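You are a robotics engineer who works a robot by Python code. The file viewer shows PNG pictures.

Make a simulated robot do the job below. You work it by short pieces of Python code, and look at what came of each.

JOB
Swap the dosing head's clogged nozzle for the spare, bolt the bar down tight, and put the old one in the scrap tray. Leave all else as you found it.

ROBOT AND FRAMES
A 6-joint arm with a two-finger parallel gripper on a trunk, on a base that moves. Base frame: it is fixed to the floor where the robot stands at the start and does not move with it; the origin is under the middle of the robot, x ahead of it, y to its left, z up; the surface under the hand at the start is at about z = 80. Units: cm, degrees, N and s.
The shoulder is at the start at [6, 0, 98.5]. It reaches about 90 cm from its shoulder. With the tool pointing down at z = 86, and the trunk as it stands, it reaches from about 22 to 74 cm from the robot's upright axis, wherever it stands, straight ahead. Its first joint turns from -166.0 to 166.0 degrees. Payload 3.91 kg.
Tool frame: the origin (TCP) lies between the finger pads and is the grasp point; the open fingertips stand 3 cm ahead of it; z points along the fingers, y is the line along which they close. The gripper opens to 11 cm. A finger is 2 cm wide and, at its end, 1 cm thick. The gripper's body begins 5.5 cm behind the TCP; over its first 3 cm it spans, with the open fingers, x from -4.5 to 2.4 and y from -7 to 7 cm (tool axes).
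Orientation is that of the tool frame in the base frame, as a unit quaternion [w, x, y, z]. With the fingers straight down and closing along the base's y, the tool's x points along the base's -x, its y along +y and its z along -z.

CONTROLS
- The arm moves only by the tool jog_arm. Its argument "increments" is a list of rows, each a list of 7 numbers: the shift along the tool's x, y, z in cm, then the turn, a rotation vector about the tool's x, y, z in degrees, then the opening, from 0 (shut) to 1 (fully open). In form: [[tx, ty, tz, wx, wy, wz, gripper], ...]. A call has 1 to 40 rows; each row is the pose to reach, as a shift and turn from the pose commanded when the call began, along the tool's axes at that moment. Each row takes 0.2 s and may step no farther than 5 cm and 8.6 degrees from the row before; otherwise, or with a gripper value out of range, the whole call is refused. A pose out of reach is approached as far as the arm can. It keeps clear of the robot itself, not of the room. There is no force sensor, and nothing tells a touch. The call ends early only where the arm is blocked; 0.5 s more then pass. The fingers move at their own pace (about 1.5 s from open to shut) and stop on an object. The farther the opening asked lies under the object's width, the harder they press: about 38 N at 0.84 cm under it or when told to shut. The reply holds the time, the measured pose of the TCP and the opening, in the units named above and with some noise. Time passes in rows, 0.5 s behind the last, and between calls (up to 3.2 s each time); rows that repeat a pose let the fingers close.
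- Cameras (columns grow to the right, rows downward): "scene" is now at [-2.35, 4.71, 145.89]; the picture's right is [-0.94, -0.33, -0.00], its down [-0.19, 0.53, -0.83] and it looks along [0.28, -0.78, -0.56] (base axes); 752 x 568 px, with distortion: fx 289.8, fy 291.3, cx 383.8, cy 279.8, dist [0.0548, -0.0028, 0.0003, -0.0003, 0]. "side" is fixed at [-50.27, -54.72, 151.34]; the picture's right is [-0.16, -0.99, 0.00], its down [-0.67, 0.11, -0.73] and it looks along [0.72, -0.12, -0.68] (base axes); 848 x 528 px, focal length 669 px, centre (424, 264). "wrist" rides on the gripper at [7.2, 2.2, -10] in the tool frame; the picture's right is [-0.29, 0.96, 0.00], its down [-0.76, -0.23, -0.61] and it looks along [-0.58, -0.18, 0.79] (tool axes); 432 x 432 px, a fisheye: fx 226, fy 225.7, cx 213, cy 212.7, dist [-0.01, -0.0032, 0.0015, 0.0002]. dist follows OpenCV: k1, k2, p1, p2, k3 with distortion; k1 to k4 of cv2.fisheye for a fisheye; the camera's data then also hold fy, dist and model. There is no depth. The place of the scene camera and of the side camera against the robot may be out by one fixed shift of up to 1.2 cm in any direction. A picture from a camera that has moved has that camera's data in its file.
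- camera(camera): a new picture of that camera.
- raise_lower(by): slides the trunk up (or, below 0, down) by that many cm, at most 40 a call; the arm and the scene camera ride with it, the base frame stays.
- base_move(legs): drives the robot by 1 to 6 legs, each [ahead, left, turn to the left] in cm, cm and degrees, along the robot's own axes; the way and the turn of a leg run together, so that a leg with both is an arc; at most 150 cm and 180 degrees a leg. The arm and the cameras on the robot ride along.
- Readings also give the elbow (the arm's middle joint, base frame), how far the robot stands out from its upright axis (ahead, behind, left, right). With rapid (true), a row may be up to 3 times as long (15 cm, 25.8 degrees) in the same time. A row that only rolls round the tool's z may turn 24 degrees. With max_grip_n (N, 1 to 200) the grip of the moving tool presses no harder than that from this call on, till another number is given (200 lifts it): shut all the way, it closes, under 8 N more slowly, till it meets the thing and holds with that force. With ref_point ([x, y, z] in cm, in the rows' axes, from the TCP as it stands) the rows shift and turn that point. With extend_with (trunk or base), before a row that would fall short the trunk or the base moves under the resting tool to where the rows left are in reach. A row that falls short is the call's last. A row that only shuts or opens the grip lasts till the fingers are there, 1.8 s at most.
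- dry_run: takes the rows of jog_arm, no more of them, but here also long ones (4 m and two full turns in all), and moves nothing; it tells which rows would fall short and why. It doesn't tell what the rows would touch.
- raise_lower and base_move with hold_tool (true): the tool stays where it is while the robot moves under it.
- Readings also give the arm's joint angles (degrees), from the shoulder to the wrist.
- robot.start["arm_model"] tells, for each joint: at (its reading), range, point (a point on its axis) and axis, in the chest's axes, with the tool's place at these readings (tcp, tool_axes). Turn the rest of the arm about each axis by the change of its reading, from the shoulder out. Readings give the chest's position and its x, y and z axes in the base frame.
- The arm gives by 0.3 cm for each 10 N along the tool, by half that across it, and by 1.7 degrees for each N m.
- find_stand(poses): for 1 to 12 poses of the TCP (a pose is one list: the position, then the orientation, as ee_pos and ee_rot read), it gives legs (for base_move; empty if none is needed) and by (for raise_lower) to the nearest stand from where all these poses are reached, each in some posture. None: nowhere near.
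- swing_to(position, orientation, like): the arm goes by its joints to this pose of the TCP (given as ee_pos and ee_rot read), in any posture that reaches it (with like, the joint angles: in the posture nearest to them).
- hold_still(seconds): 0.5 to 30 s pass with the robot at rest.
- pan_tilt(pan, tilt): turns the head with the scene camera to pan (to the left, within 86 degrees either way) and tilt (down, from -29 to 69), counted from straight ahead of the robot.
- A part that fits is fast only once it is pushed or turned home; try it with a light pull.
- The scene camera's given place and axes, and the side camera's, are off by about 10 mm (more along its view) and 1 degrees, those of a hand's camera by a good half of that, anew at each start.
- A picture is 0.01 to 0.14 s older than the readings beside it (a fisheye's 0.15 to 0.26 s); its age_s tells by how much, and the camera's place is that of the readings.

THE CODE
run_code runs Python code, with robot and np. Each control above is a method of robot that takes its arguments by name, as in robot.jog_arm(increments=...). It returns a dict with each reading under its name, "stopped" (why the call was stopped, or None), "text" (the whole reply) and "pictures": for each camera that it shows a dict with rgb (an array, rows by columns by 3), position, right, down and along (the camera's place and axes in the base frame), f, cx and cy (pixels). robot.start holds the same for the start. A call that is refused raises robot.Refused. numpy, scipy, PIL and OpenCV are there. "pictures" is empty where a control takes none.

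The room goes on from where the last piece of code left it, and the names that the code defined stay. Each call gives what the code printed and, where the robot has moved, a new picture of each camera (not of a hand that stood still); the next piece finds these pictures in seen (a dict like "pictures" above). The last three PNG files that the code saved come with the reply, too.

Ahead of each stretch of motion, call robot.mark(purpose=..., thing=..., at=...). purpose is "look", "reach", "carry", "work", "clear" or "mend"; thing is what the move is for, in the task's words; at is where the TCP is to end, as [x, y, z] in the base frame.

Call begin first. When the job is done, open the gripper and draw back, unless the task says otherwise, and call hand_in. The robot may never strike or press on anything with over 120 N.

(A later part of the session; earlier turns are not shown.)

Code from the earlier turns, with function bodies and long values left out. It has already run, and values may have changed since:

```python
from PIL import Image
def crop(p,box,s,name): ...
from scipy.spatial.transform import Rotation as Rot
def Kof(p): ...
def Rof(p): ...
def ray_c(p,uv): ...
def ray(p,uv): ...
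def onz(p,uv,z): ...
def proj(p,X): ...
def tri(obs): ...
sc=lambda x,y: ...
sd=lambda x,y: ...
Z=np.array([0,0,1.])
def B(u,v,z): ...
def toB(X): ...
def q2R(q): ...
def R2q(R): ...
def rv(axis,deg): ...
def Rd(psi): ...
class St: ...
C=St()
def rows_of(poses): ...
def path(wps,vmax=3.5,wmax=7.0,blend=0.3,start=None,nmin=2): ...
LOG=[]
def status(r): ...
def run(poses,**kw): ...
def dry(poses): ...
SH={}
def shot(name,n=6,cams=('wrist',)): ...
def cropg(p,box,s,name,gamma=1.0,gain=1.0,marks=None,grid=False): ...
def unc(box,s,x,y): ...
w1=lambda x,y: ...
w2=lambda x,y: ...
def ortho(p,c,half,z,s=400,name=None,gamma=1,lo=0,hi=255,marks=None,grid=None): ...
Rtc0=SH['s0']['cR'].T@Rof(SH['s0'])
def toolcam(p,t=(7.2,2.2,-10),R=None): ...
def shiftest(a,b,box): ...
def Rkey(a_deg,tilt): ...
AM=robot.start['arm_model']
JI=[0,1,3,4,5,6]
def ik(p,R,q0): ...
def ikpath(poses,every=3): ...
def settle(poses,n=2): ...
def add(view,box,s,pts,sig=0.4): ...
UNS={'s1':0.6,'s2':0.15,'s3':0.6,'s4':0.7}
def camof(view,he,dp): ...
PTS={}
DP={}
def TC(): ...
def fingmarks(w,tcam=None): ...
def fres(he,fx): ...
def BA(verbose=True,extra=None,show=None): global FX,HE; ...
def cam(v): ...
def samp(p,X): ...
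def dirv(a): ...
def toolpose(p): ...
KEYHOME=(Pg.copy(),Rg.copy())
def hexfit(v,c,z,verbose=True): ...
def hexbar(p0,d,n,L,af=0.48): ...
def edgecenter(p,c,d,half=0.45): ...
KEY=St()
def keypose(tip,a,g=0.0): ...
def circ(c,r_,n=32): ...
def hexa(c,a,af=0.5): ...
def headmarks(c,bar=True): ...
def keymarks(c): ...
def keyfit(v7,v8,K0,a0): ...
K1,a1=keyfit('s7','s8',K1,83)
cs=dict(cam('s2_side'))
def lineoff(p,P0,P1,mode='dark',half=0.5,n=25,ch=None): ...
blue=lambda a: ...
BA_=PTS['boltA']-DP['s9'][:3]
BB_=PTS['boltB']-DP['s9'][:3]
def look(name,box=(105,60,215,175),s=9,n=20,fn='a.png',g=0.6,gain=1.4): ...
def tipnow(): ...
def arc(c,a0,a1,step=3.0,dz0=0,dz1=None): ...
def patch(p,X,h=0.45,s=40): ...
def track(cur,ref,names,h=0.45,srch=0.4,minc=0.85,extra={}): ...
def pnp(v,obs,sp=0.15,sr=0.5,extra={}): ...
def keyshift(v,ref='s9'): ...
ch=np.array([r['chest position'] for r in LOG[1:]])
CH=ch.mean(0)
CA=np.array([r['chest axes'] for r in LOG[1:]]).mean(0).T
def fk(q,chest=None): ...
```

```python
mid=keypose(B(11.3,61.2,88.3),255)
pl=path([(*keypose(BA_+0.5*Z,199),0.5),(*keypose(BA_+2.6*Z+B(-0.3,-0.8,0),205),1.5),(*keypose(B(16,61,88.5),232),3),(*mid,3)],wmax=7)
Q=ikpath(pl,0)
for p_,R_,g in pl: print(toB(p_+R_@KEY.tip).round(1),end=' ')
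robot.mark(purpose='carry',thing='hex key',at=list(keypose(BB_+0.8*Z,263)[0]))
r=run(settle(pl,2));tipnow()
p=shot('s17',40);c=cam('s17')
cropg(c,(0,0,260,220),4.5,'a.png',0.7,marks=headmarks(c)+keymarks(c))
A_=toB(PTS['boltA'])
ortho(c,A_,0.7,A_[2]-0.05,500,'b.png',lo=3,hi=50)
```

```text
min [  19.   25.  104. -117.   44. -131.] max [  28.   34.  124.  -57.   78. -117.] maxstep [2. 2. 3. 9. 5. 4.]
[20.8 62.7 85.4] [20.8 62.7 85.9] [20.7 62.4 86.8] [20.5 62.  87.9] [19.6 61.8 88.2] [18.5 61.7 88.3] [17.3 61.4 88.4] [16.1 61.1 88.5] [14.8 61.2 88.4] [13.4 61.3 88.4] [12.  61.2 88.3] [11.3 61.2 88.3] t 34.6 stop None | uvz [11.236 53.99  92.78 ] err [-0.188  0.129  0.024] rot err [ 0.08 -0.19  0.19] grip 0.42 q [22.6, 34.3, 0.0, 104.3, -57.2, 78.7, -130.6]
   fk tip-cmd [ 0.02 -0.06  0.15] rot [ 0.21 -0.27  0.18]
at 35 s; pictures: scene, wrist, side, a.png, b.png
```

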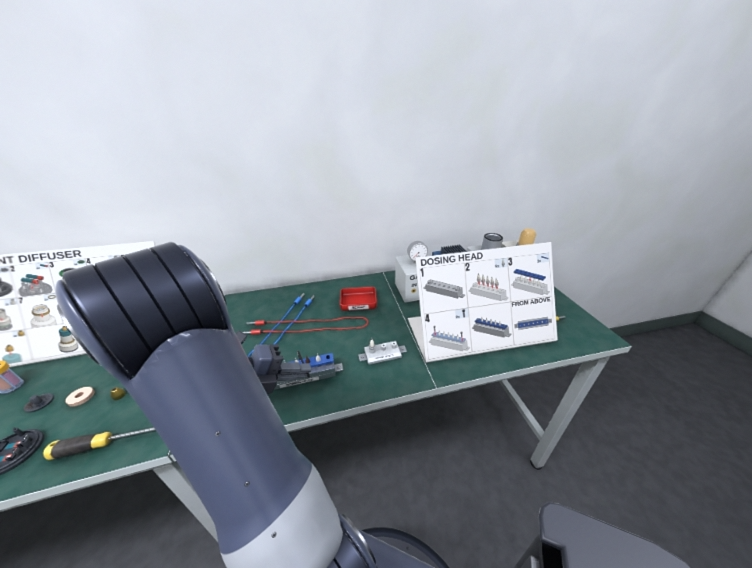

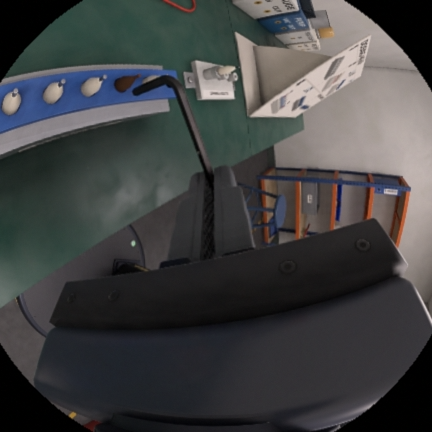

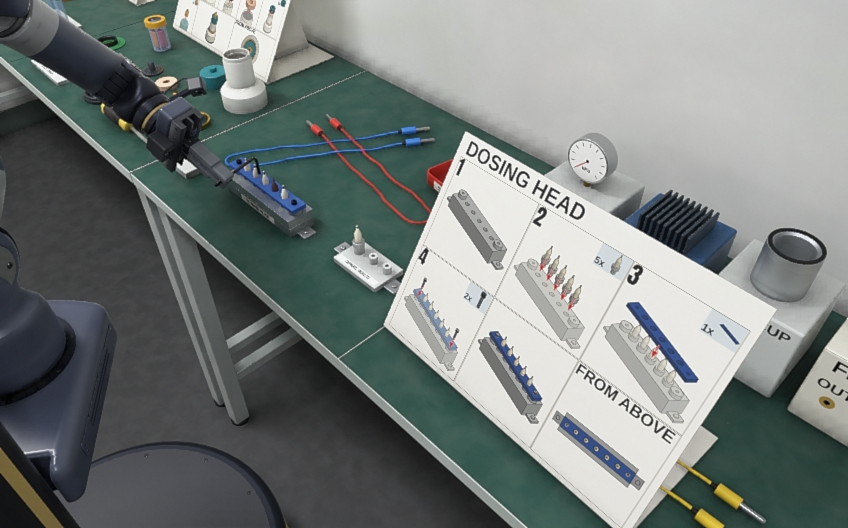

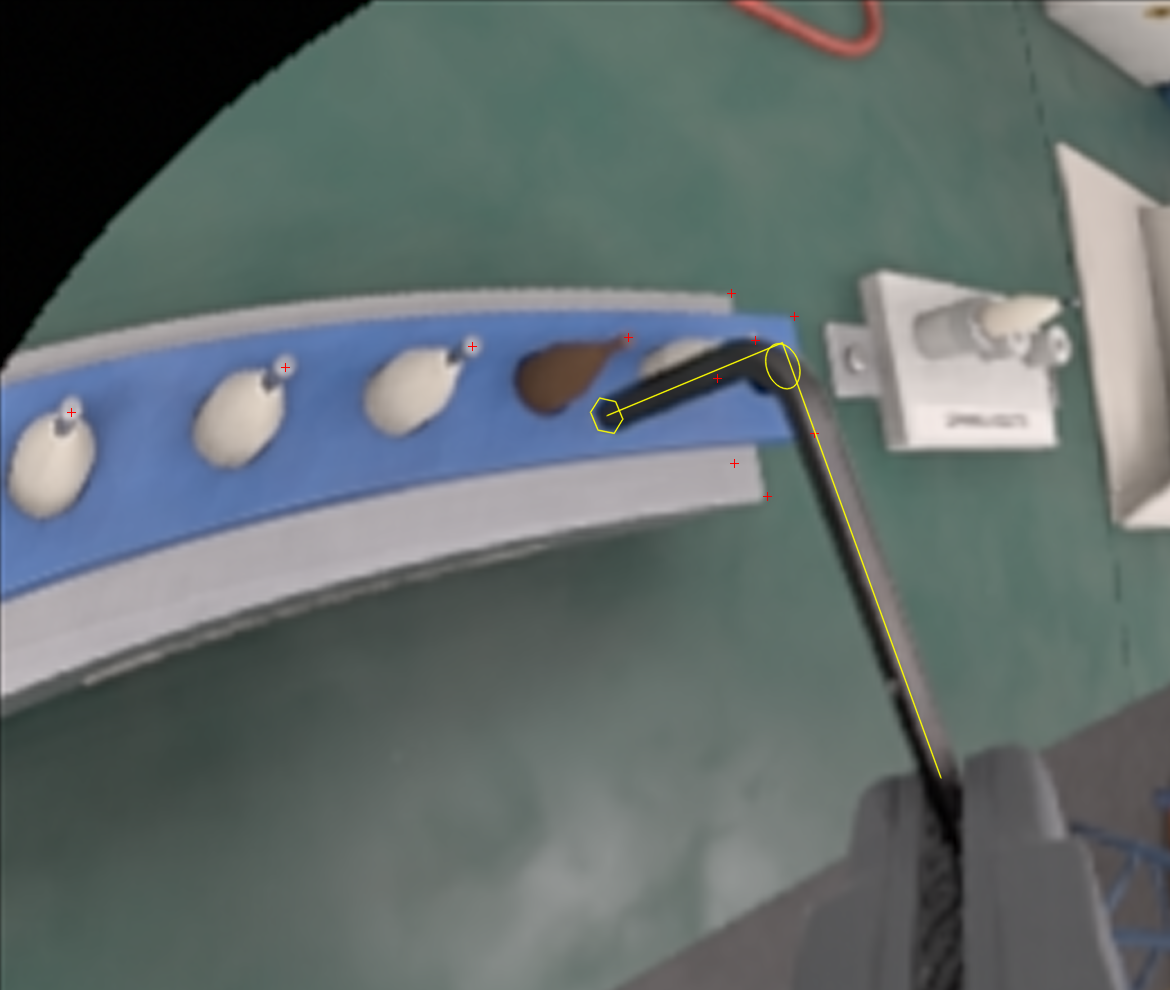

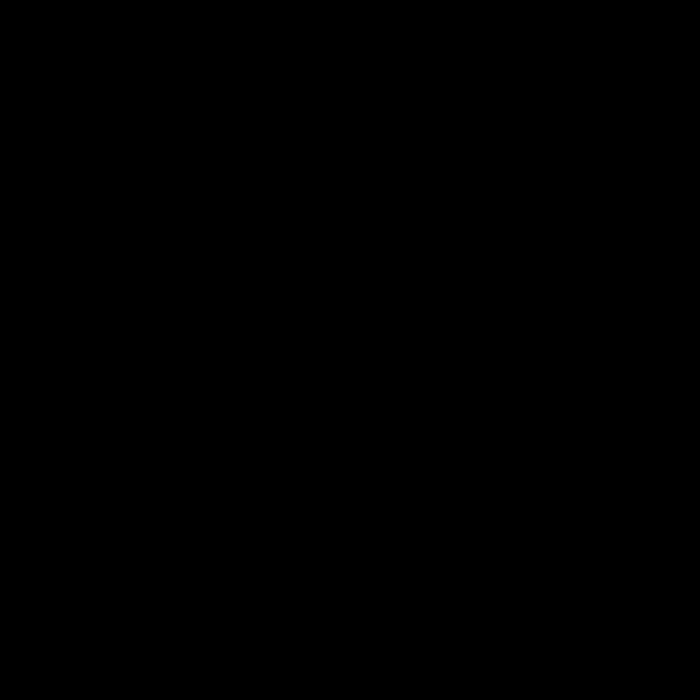

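```python
hv=keypose(BB_+0.6*Z,268)
pl=path([(*keypose(B(4.6,62.2,88.1),266),3),(*hv,1.0)])
robot.mark(purpose='carry',thing='hex key',at=list(hv[0]))
r=run(settle(pl,2));tipnow()
p=shot('s18',30);c=cam('s18')
cropg(c,(20,20,260,160),5,'a.png',0.7,marks=headmarks(c)+keymarks(c))
cropg(c,(105,70,185,115),14,'b.png',0.6,2,marks=keymarks(c))
cs['f32']=shot('s18',20,('side',))['f32']
tw=c['pt']+c['Rt']@KEY.tip;sk=c['Rt']@KEY.s;ak=c['Rt']@KEY.a
cropg(cs,(265,172,315,222),18,'c.png',0.7,marks=[proj(cs,[tw,tw-3.3*sk,tw-3.3*sk+5*ak]),proj(cs,circ(PTS['boltB'],.43)),proj(cs,PTS['n5'])[0]])
```

```text
t 36.7 stop None | uvz [ 6.158 55.499 90.7  ] err [-0.042 -0.067  0.09 ] rot err [-0.02 -0.1   0.14] grip 0.42 q [32.4, 40.1, 0.0, 99.1, -55.2, 80.1, -128.6]
   fk tip-cmd [ 0.02 -0.04  0.16] rot [-0.05 -0.26  0.11]
at 37 s; pictures: scene, wrist, side, a.png, b.png, c.png
```

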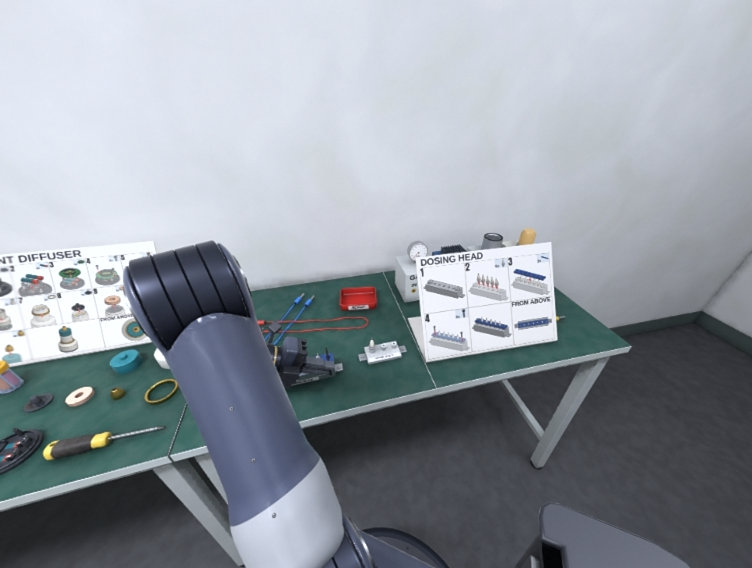

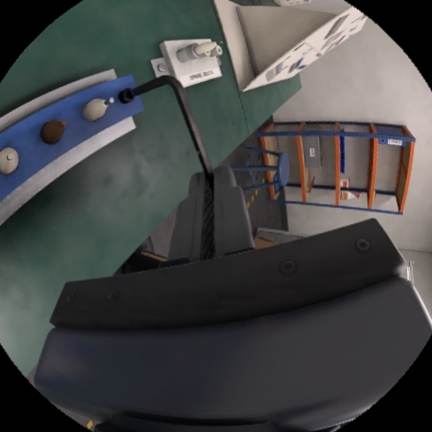

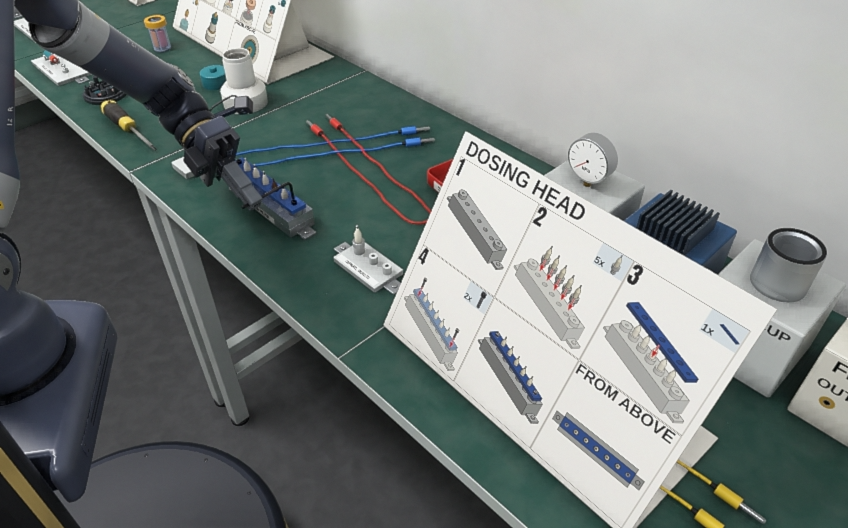

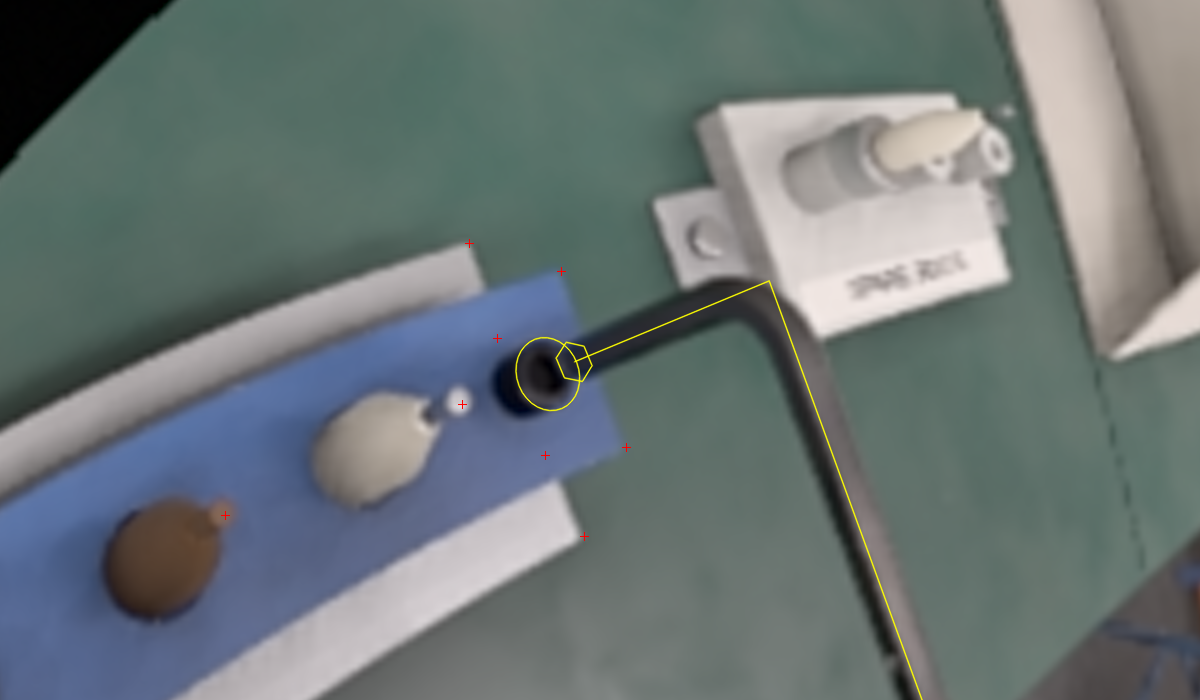

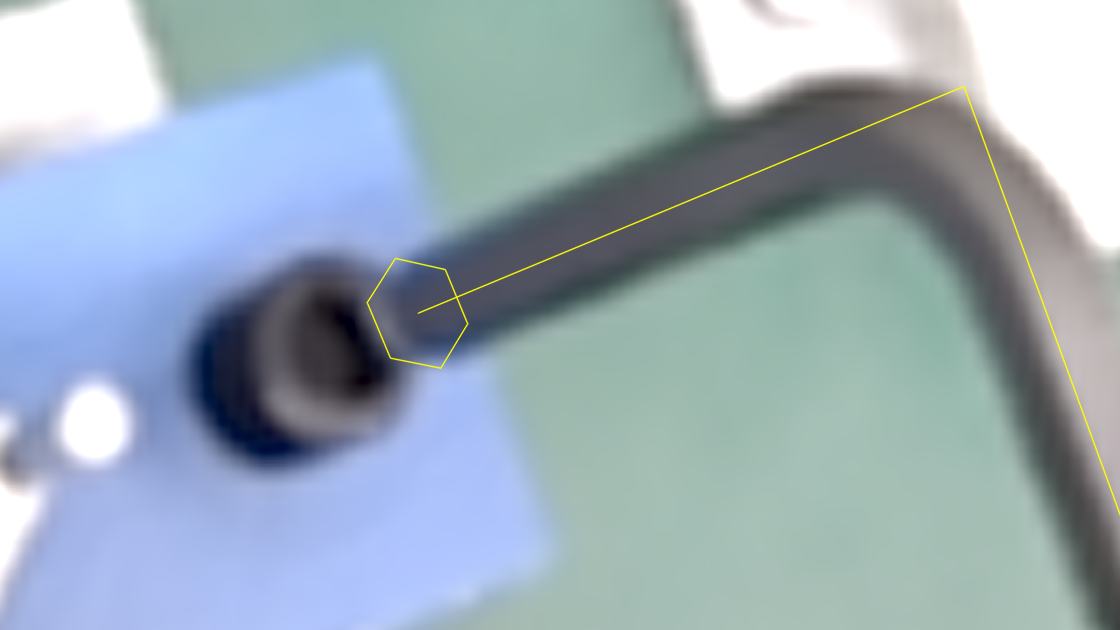

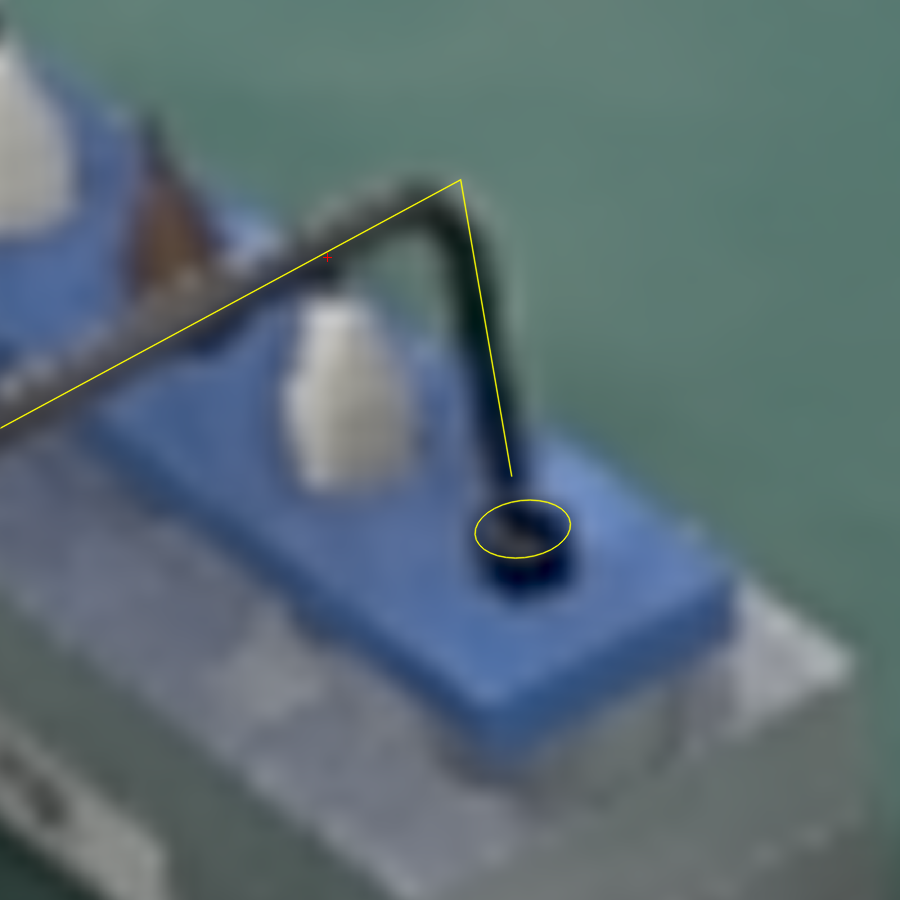

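```python
add('s18',(20,20,0,0),5,dict(n5=(458,400),n4=(221,514),barB2=(559,268,.6),barB1=(622,451,.6),bodB2=(467,242),bodB1=(581,540),boltB=(543,372,.5),stR2=(652,201),spR2=(719,104),spL2=(954,93),spL1=(1011,280),post1=(995,151),spare=(1007,111)))
add('s17',(0,0,0,0),4.5,dict(n1=(70,409),n2=(284,365),n3=(470,345),n4=(624,339,.7),bodB1=(765,498),bodB2=(729,295),spR2=(879,270),spR1=(904,450),spL1=(1058,446),stR2=(825,323),stR1=(835,397)))
UNS.update(s17=0.04,s18=0.04)
BA(show=['boltA','boltB','n4','spare','post1','post2','barA1'])
K1,a1=keyfit('s7','s8',K1,83);rd=TC()['position']-KEY.tip;KEY.tip=KEY.tip+0.09*rd/np.linalg.norm(rd)
c=cam('s18');print('tip-boltB',toB(c['pt']+c['Rt']@KEY.tip-PTS['boltB']))
BB_=PTS['boltB']-DP['s18'][:3]
robot.mark(purpose='work',thing='bolt, with the hex key',at=list(keypose(BB_-0.3*Z,205)[0]))
r=run(settle(path([(*keypose(BB_-0.22*Z,268),0.3)])+arc(BB_,268,256,2.0,-0.22,-0.30),2));tipnow()
c=look('s19',box=(105,60,215,175))
```

```text
s5 rms 0.30 d [ 0.05 -0.02  0.02] [ 0.03 -0.17  0.12] {}
s4b rms 0.29 d [-0.03 -0.07 -0.02] [ 0.04 -0.08 -0.09] {'barB2': (-1.3, -0.6)}
s2 rms 0.17 d [ 0.12  0.37 -0.21] [-0.05  0.    0.1 ] {}
s3 rms 0.30 d [-0.02  0.02 -0.08] [ 0.2  -0.09  0.05] {}
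s4 rms 0.26 d [-0.73 -0.12 -0.04] [ 0.14 -0.2  -0.16] {}
s1 rms 0.23 d [ 0.15  0.04 -0.01] [-0.02  0.06 -0.01] {}
s0 rms 0.35 d [ 0.19 -0.07  0.08] [-0.01  0.03  0.05] {'spR1': (1.0, 0.3)}
s2_side rms 0.35 d [-0.4   0.89  1.43] [ 0.49 -0.01 -0.48] {'kL1': (-1.3, 0.5), 'spR1': (-1.0, 0.0)}
s6 rms 0.41 d [-0.01  0.    0.03] [ 0.   -0.   -0.01] {'kR2': (-0.2, 1.0)}
s7 rms 0.23 d [0.01 0.02 0.04] [ 0.02 -0.03  0.01] {}
s8 rms 0.35 d [-0.    0.06 -0.14] [-0.03  0.1   0.04] {}
s9 rms 0.20 d [-0.02  0.01  0.01] [-0.   -0.01 -0.03] {}
s18 rms 0.30 d [-0.01 -0.01 -0.01] [ 0.01 -0.04  0.04] {}
s17 rms 0.29 d [-0.01  0.    0.01] [-0.04 -0.11  0.06] {}
HE [-0.248 -0.14   0.252] [-0.205  0.477  0.428] +- [0.029 0.024 0.047] [0.079 0.1   0.089] FX [0.935 3.014 0.11  0.941 1.472 0.082]
barA1 [22.09 61.38 84.96]; boltA [20.79 62.74 85.55]; boltB [ 4.45 62.7  85.55]; n4 [ 9.81 62.71 87.27]; post1 [-14.99  65.37  82.33]; post2 [-11.83  65.37  82.34]; spare [-8.32 65.4  86.27]; 
key [33.408 56.932 81.496] 83.0052888411858 short 3.3
[ 7.076 -2.846  4.059] [-1.    -0.005  0.002] [ 0.005 -0.866  0.5  ]
tip-boltB [-0.036 -0.03   0.581]
t 39.2 stop None | uvz [ 4.642 55.427 89.73 ] err [-0.077  0.051  0.007] rot err [-0.01 -0.27 -0.17] grip 0.42 q [32.9, 37.5, 0.0, 107.4, -65.1, 70.8, -127.3]
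   fk tip-cmd [ 0.   -0.01  0.15] rot [-0.07 -0.24 -0.28]
fk-cmd [ 0.06 -0.01  0.14] [-0.07 -0.24 -0.28]
at 39 s; pictures: scene, wrist, side, a.png
```

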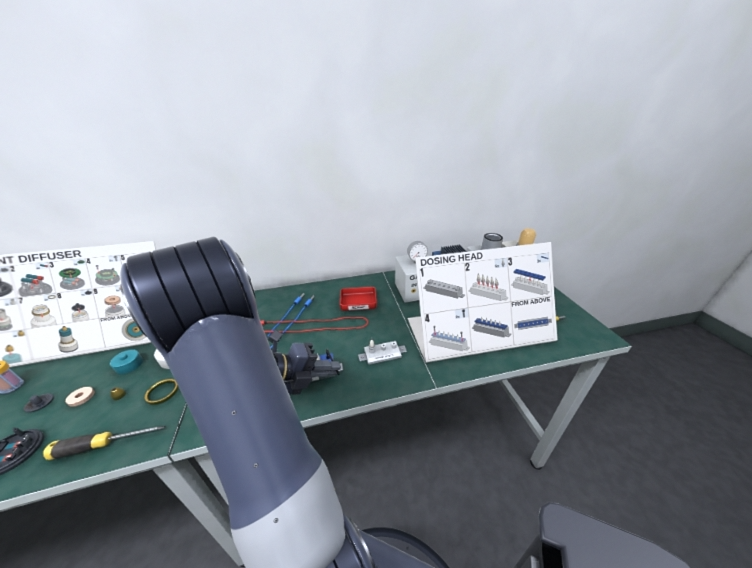

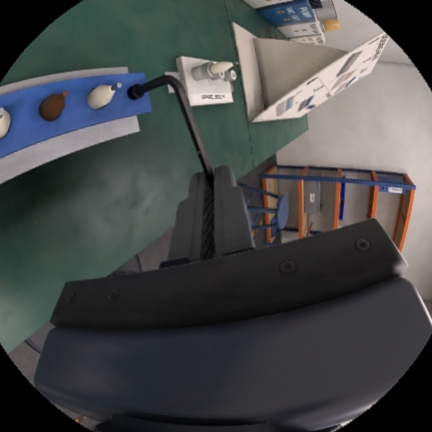

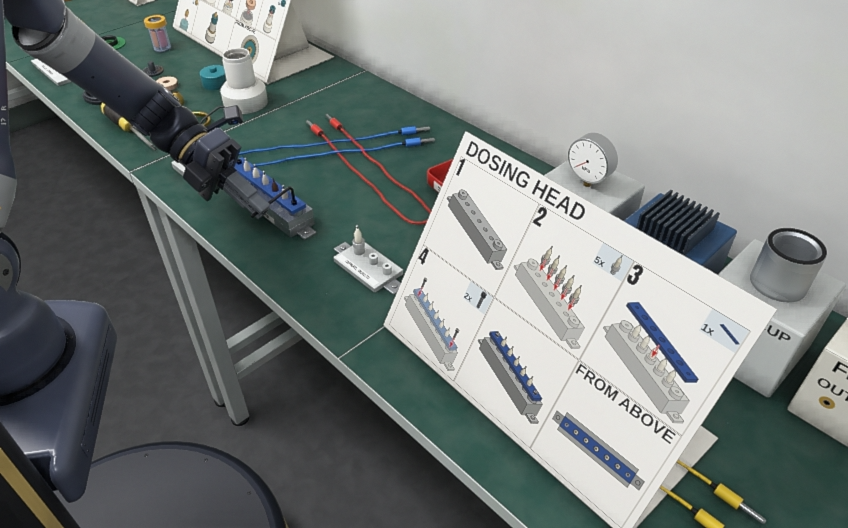

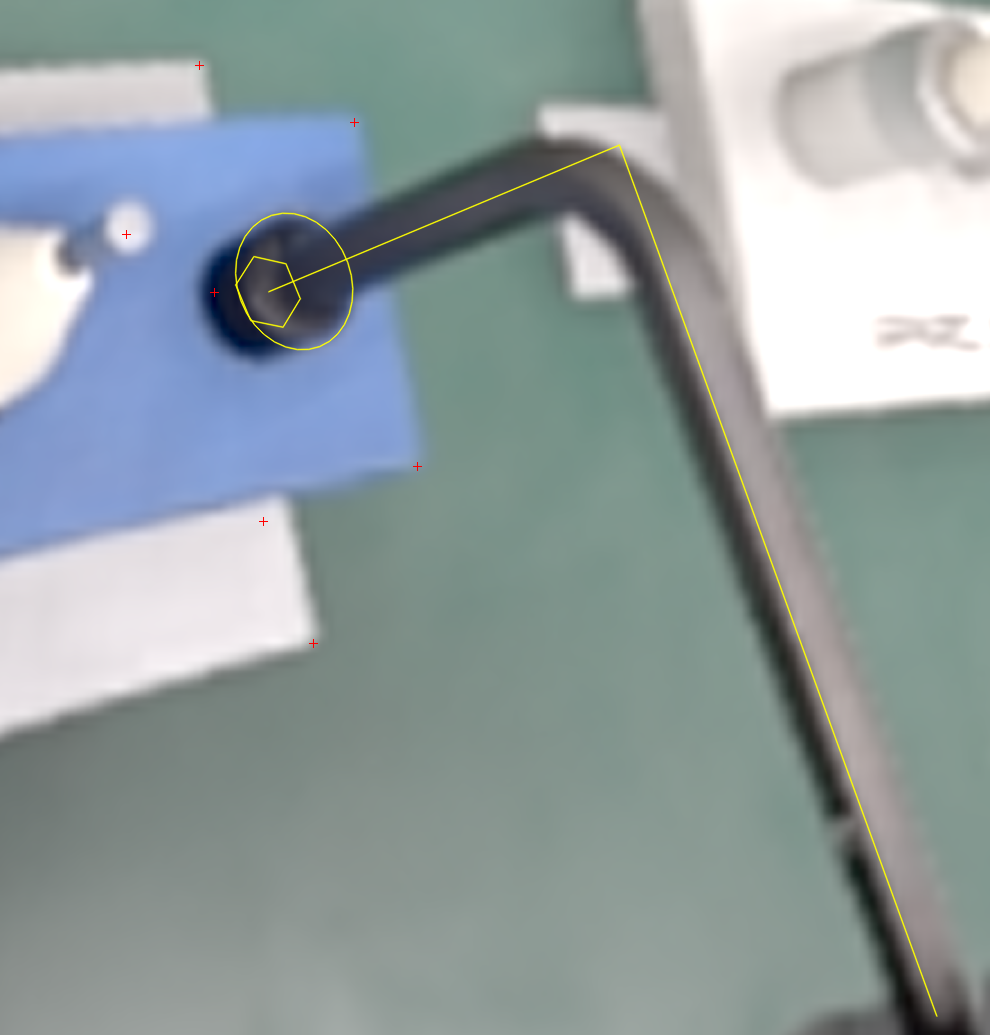

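```python
def give():
    pf,Rf=fk(C.last['joint angles']);d=pf-C.p-0.16*Z
    a=C.R@KEY.a;t=np.cross(Z,a)
    e=np.degrees(Rot.from_matrix(C.mR@C.R.T).as_rotvec());e2=np.degrees(Rot.from_matrix(Rf@C.R.T).as_rotvec())
    print('   give ccw %.2f radial %.2f up %.2f | rot z %.2f/%.2f about lever %.2f/%.2f pitch %.2f/%.2f'%(d@t,d@a,d[2],e[2],e2[2],e@a,e2@a,e@t,e2@t))
give()
r=run(settle(arc(BB_,256,249,2.0,-0.30,-0.44),1));give();shot('s20',10)
r=run(settle(arc(BB_,249,241,2.0,-0.44),1));give();shot('s21',10)
Image.fromarray(np.hstack([cropg(SH[v],(115,65,220,200),4,None,0.6,1.6) for v in ('s19','s20','s21')])).save('a.png')
```

```text
give ccw -0.06 radial -0.00 up -0.02 | rot z -0.17/-0.28 about lever 0.26/0.25 pitch -0.06/0.01
t 40.3 stop None | uvz [ 3.708 55.392 89.7  ] err [-0.116 -0.007  0.117] rot err [-0.38 -0.11 -0.08] grip 0.42 q [33.9, 35.4, 0.0, 112.3, -72.5, 65.5, -125.9]
   give ccw -0.08 radial -0.02 up 0.06 | rot z -0.08/-0.08 about lever 0.24/0.31 pitch 0.32/0.35
t 41.4 stop None | uvz [ 2.722 55.661 89.57 ] err [-0.09   0.102 -0.013] rot err [-0.49  0.06 -0.29] grip 0.42 q [36.0, 33.1, 0.0, 117.2, -81.8, 59.9, -124.2]
   give ccw -0.06 radial -0.03 up 0.11 | rot z -0.29/-0.24 about lever 0.18/0.31 pitch 0.46/0.46
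at 41 s; pictures: scene, wrist, side, a.png
```

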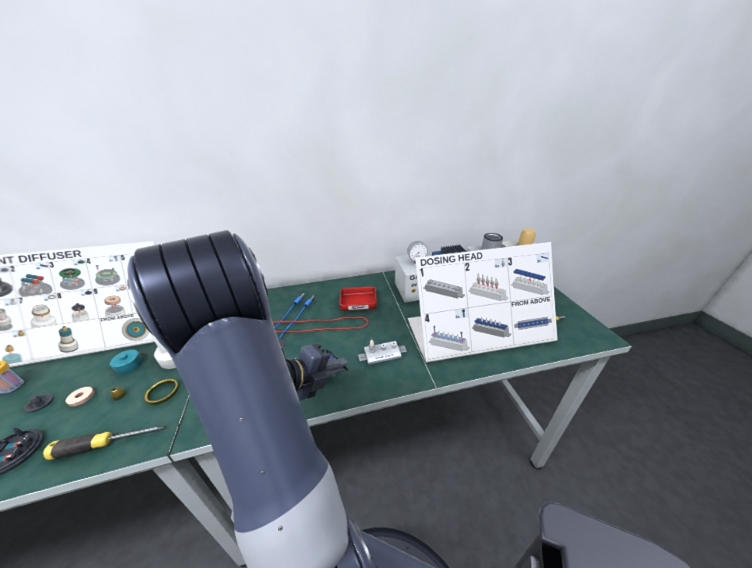

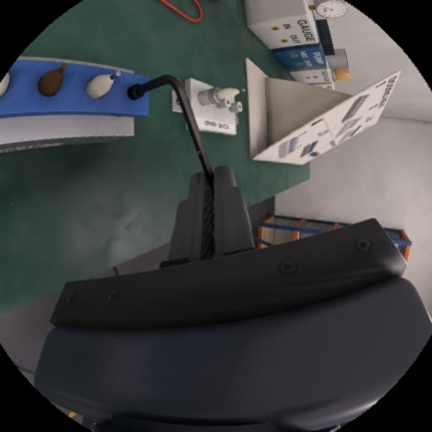

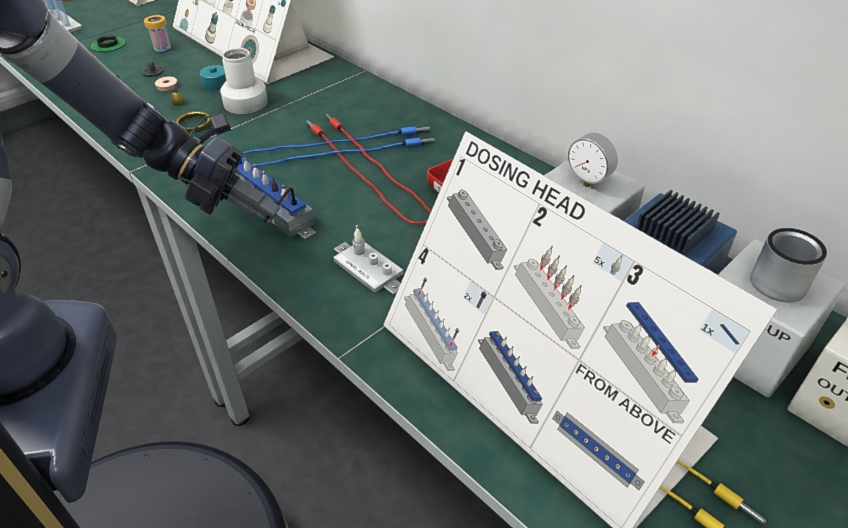

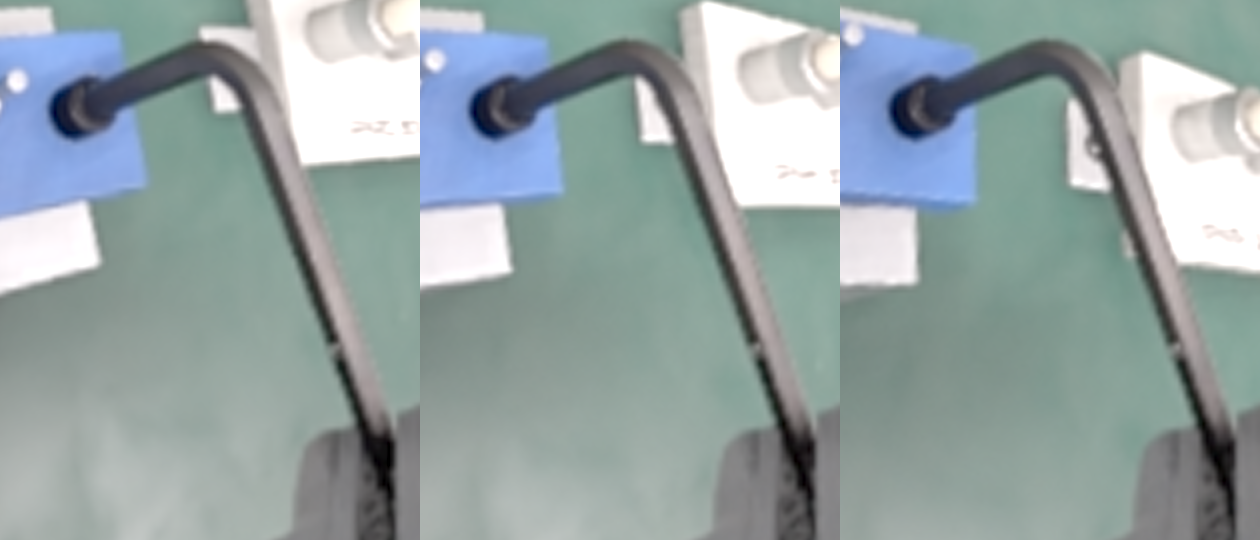

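```python
r=run(settle(arc(BB_,241,226,3.0,-0.44,-0.39),1));give();shot('s22',10)
r=run(settle(arc(BB_,226,207,3.0,-0.39,-0.37),1));give();shot('s23',10)
Image.fromarray(np.hstack([cropg(SH[v],(115,65,220,200),4,None,0.6,1.6) for v in ('s21','s22','s23')])).save('a.png')
for v in ('s9','s10','s11','s12','s13','s14','s15','s16','s17','s18','s19','s20','s21','s22','s23'):
    p=SH[v];pf,Rf=fk(p['q']);d=pf-p['cp']-0.16*Z;a=p['cR']@KEY.a;t=np.cross(Z,a)
    e=np.degrees(Rot.from_matrix(Rot.from_matrix([p['eR'],Rf,Rof(p)@Rtc0.T]).mean().as_matrix()@p['cR'].T).as_rotvec())
    print(v,'ccw %.2f up %.2f rotz %.2f lever %.2f pitch %.2f'%(d@t,d[2],e[2],e@a,e@t))
```

```text
t 42.8 stop None | uvz [ 0.947 56.407 89.88 ] err [-0.07   0.179  0.247] rot err [ 0.02 -0.01 -0.11] grip 0.42 q [43.0, 29.6, 0.0, 124.6, -104.0, 49.7, -119.6]
   give ccw -0.02 radial -0.05 up 0.07 | rot z -0.11/-0.16 about lever -0.01/-0.05 pitch -0.02/-0.05
t 44.4 stop None | uvz [-0.959 57.803 89.67 ] err [-0.053  0.103  0.017] rot err [-0.23  0.14 -0.28] grip 0.37 q [57.1, 27.7, 0.0, 129.5, -144.6, 40.2, -105.1]
   give ccw -0.08 radial -0.06 up 0.00 | rot z -0.28/-0.16 about lever 0.14/0.05 pitch 0.23/0.18
s9 ccw 0.03 up -0.01 rotz 0.02 lever 0.09 pitch -0.07
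s10 ccw 0.02 up 0.02 rotz -0.17 lever 0.24 pitch 0.27
s11 ccw -0.01 up -0.01 rotz 0.01 lever 0.42 pitch 0.25
s12 ccw 0.04 up 0.05 rotz -0.10 lever -0.22 pitch -0.07
s13 ccw 0.03 up 0.15 rotz -0.11 lever -0.03 pitch 0.35
s14 ccw -0.04 up 0.05 rotz -0.07 lever 0.21 pitch 0.26
s15 ccw -0.00 up 0.12 rotz -0.03 lever 0.11 pitch 0.30
s16 ccw 0.05 up 0.12 rotz 0.09 lever -0.05 pitch 0.13
s17 ccw -0.03 up 0.01 rotz 0.22 lever 0.19 pitch -0.20
s18 ccw -0.03 up -0.01 rotz 0.15 lever 0.21 pitch 0.02
s19 ccw -0.06 up -0.02 rotz -0.22 lever 0.22 pitch 0.02
s20 ccw -0.08 up 0.06 rotz -0.04 lever 0.30 pitch 0.34
s21 ccw -0.06 up 0.11 rotz -0.26 lever 0.25 pitch 0.45
s22 ccw -0.02 up 0.07 rotz -0.13 lever -0.04 pitch -0.01
s23 ccw -0.08 up 0.00 rotz -0.22 lever 0.10 pitch 0.24
at 44 s; pictures: scene, wrist, side, a.png
```

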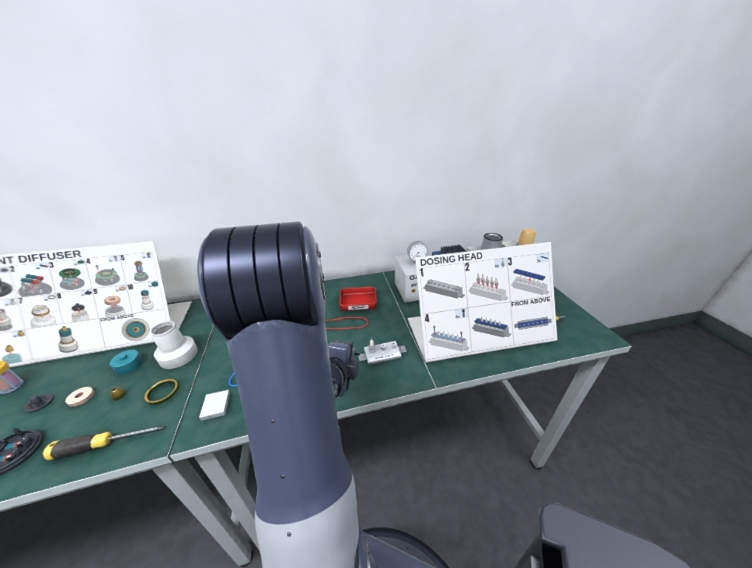

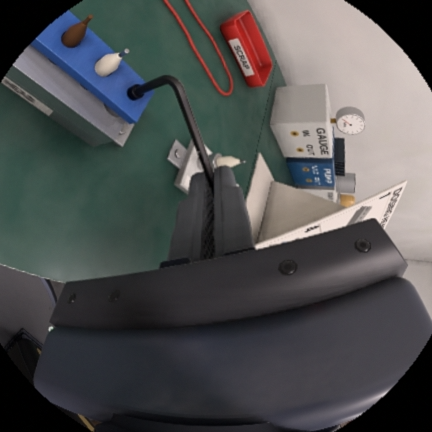

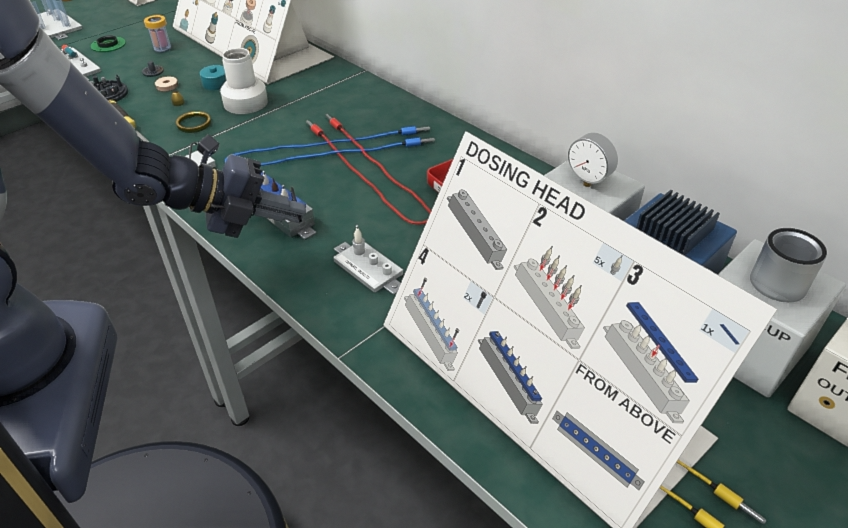

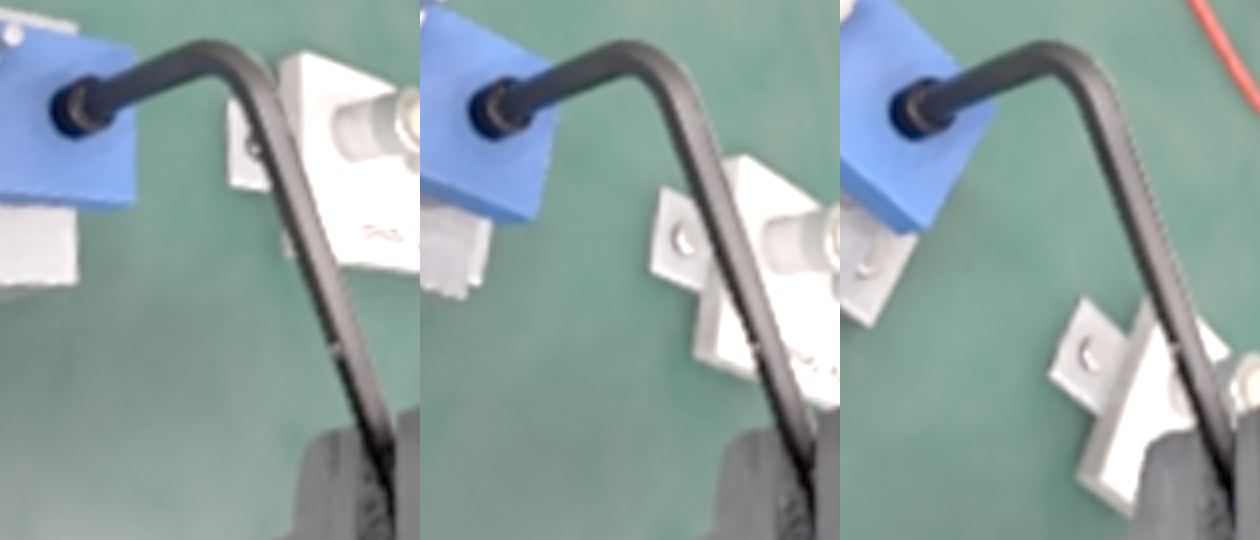

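```python
robot.mark(purpose='carry',thing='hex key',at=list(keypose(BB_+1.2*Z,207)[0]))
r=run(settle(path([(*keypose(BB_+1.2*Z,207),0.6)]),2));give()
p=shot('s24',40);c=cam('s24')
B_=toB(PTS['boltB'])
ims=[ortho(cam(v),B_,0.6,B_[2]-0.05,400,None,lo=3,hi=45)[0] for v in ('s18','s24')]
Image.fromarray(np.hstack(ims)).save('a.png')
Image.fromarray(np.hstack([cropg(SH[v],(108,80,148,115),15,None,0.6,3) for v in ('s18','s24')])).save('b.png')
```

```text
t 45.7 stop None | uvz [-0.897 57.748 91.25 ] err [0.008 0.048 0.027] rot err [-0.11  0.15 -0.18] grip 0.37 q [57.0, 24.2, 0.0, 129.3, -141.6, 37.3, -108.9]
   give ccw -0.12 radial -0.06 up -0.03 | rot z -0.18/-0.16 about lever 0.03/0.07 pitch 0.18/0.04
at 46 s; pictures: scene, wrist, side, a.png, b.png
```

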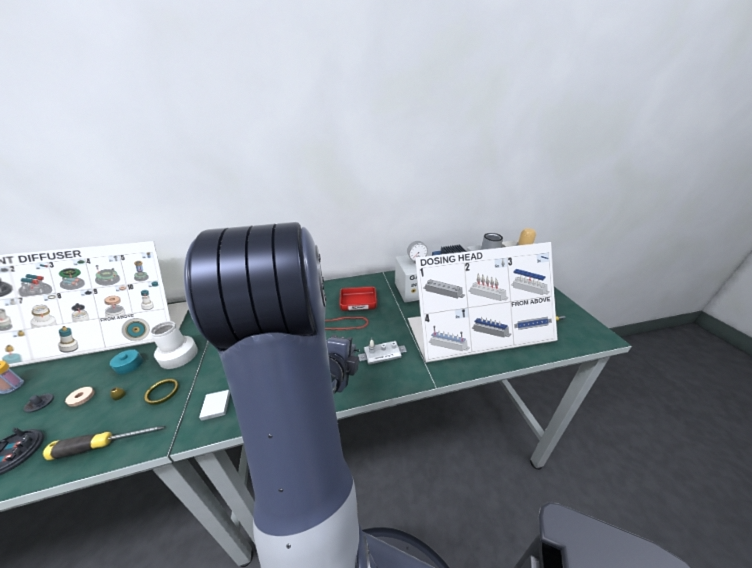

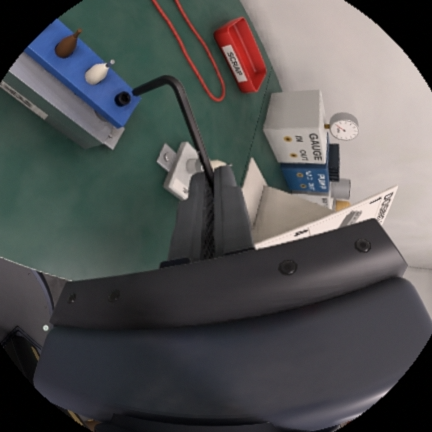

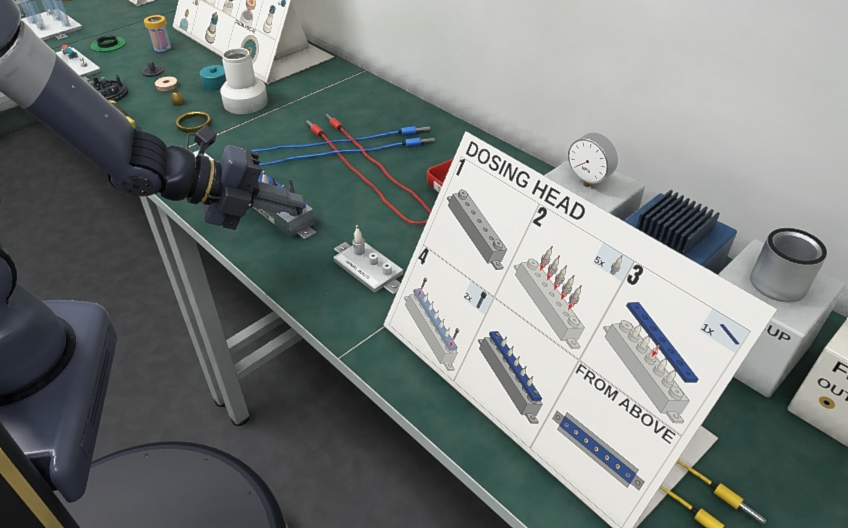

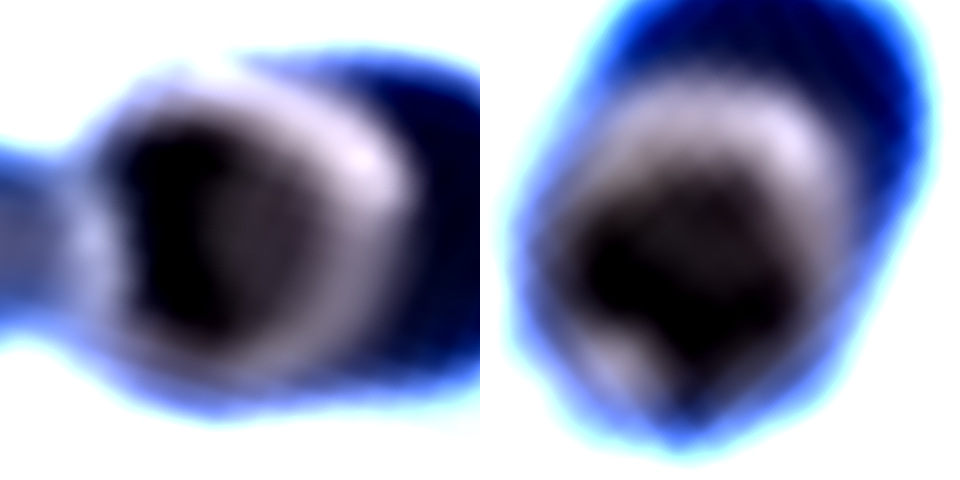

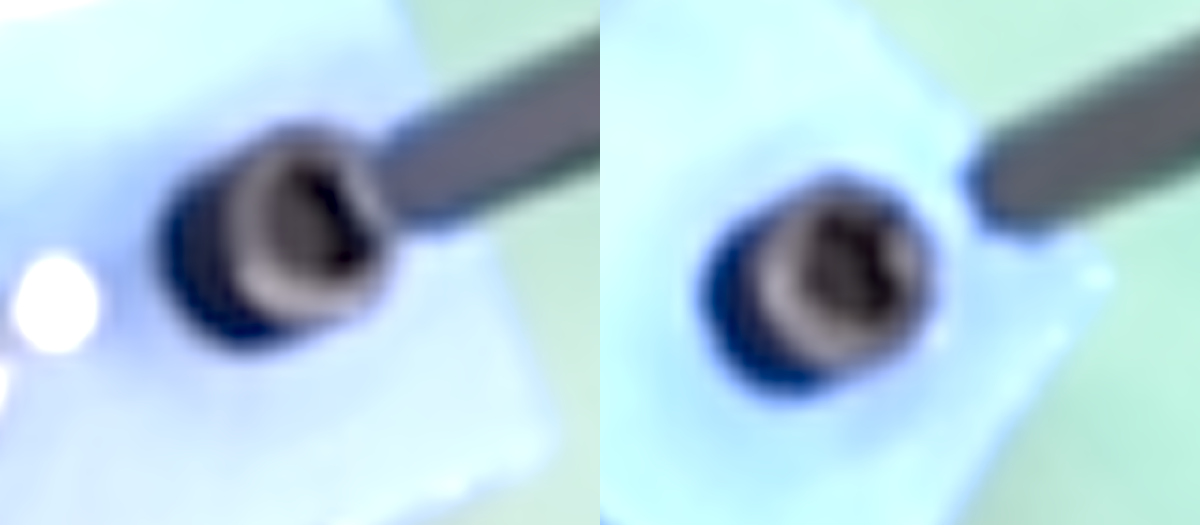

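```python
for u_ in (14,15,16):
    p_,R_,g=keypose(B(u_,61.2,88.3),255);SH['t']=dict(SH['s24'],cp=p_,cR=R_);print(u_,proj(cam('t'),PTS['boltA']))
mid=keypose(B(15,61.2,88.3),255)
pl=path([(*keypose(B(4.6,62,88.3),212),1.5),(*mid,3)],wmax=7)
Q=ikpath(pl,0)
robot.mark(purpose='carry',thing='hex key',at=list(KEYHOME[0]))
r=run(settle(pl,2));give()
p=shot('s25',50);c=cam('s25')
A_=toB(PTS['boltA'])
ims=[ortho(cam(v),A_,0.65,A_[2]-0.05,400,None,lo=3,hi=50)[0] for v in ('s4b','s25')]
Image.fromarray(np.hstack(ims)).save('a.png')
cropg(c,(0,60,140,160),8,'b.png',0.6,1.5,marks=headmarks(c))
```

```text
14 [[ 13.306 101.078]]
15 [[28.696 96.901]]
16 [[43.731 93.332]]
min [  18.   21.  100. -137.   37. -131.] max [  56.   37.  129.  -54.   82. -112.] maxstep [ 8.  3.  6. 18.  7.  7.]
t 48.0 stop None | uvz [15.022 53.849 92.9  ] err [-0.114 -0.016  0.134] rot err [ 0.08 -0.17  0.09] grip 0.37 q [18.1, 36.5, 0.0, 100.1, -53.9, 82.2, -130.3]
   give ccw -0.08 radial 0.01 up -0.03 | rot z 0.09/0.15 about lever 0.14/0.11 pitch -0.12/-0.08
at 48 s; pictures: scene, wrist, side, a.png, b.png
```

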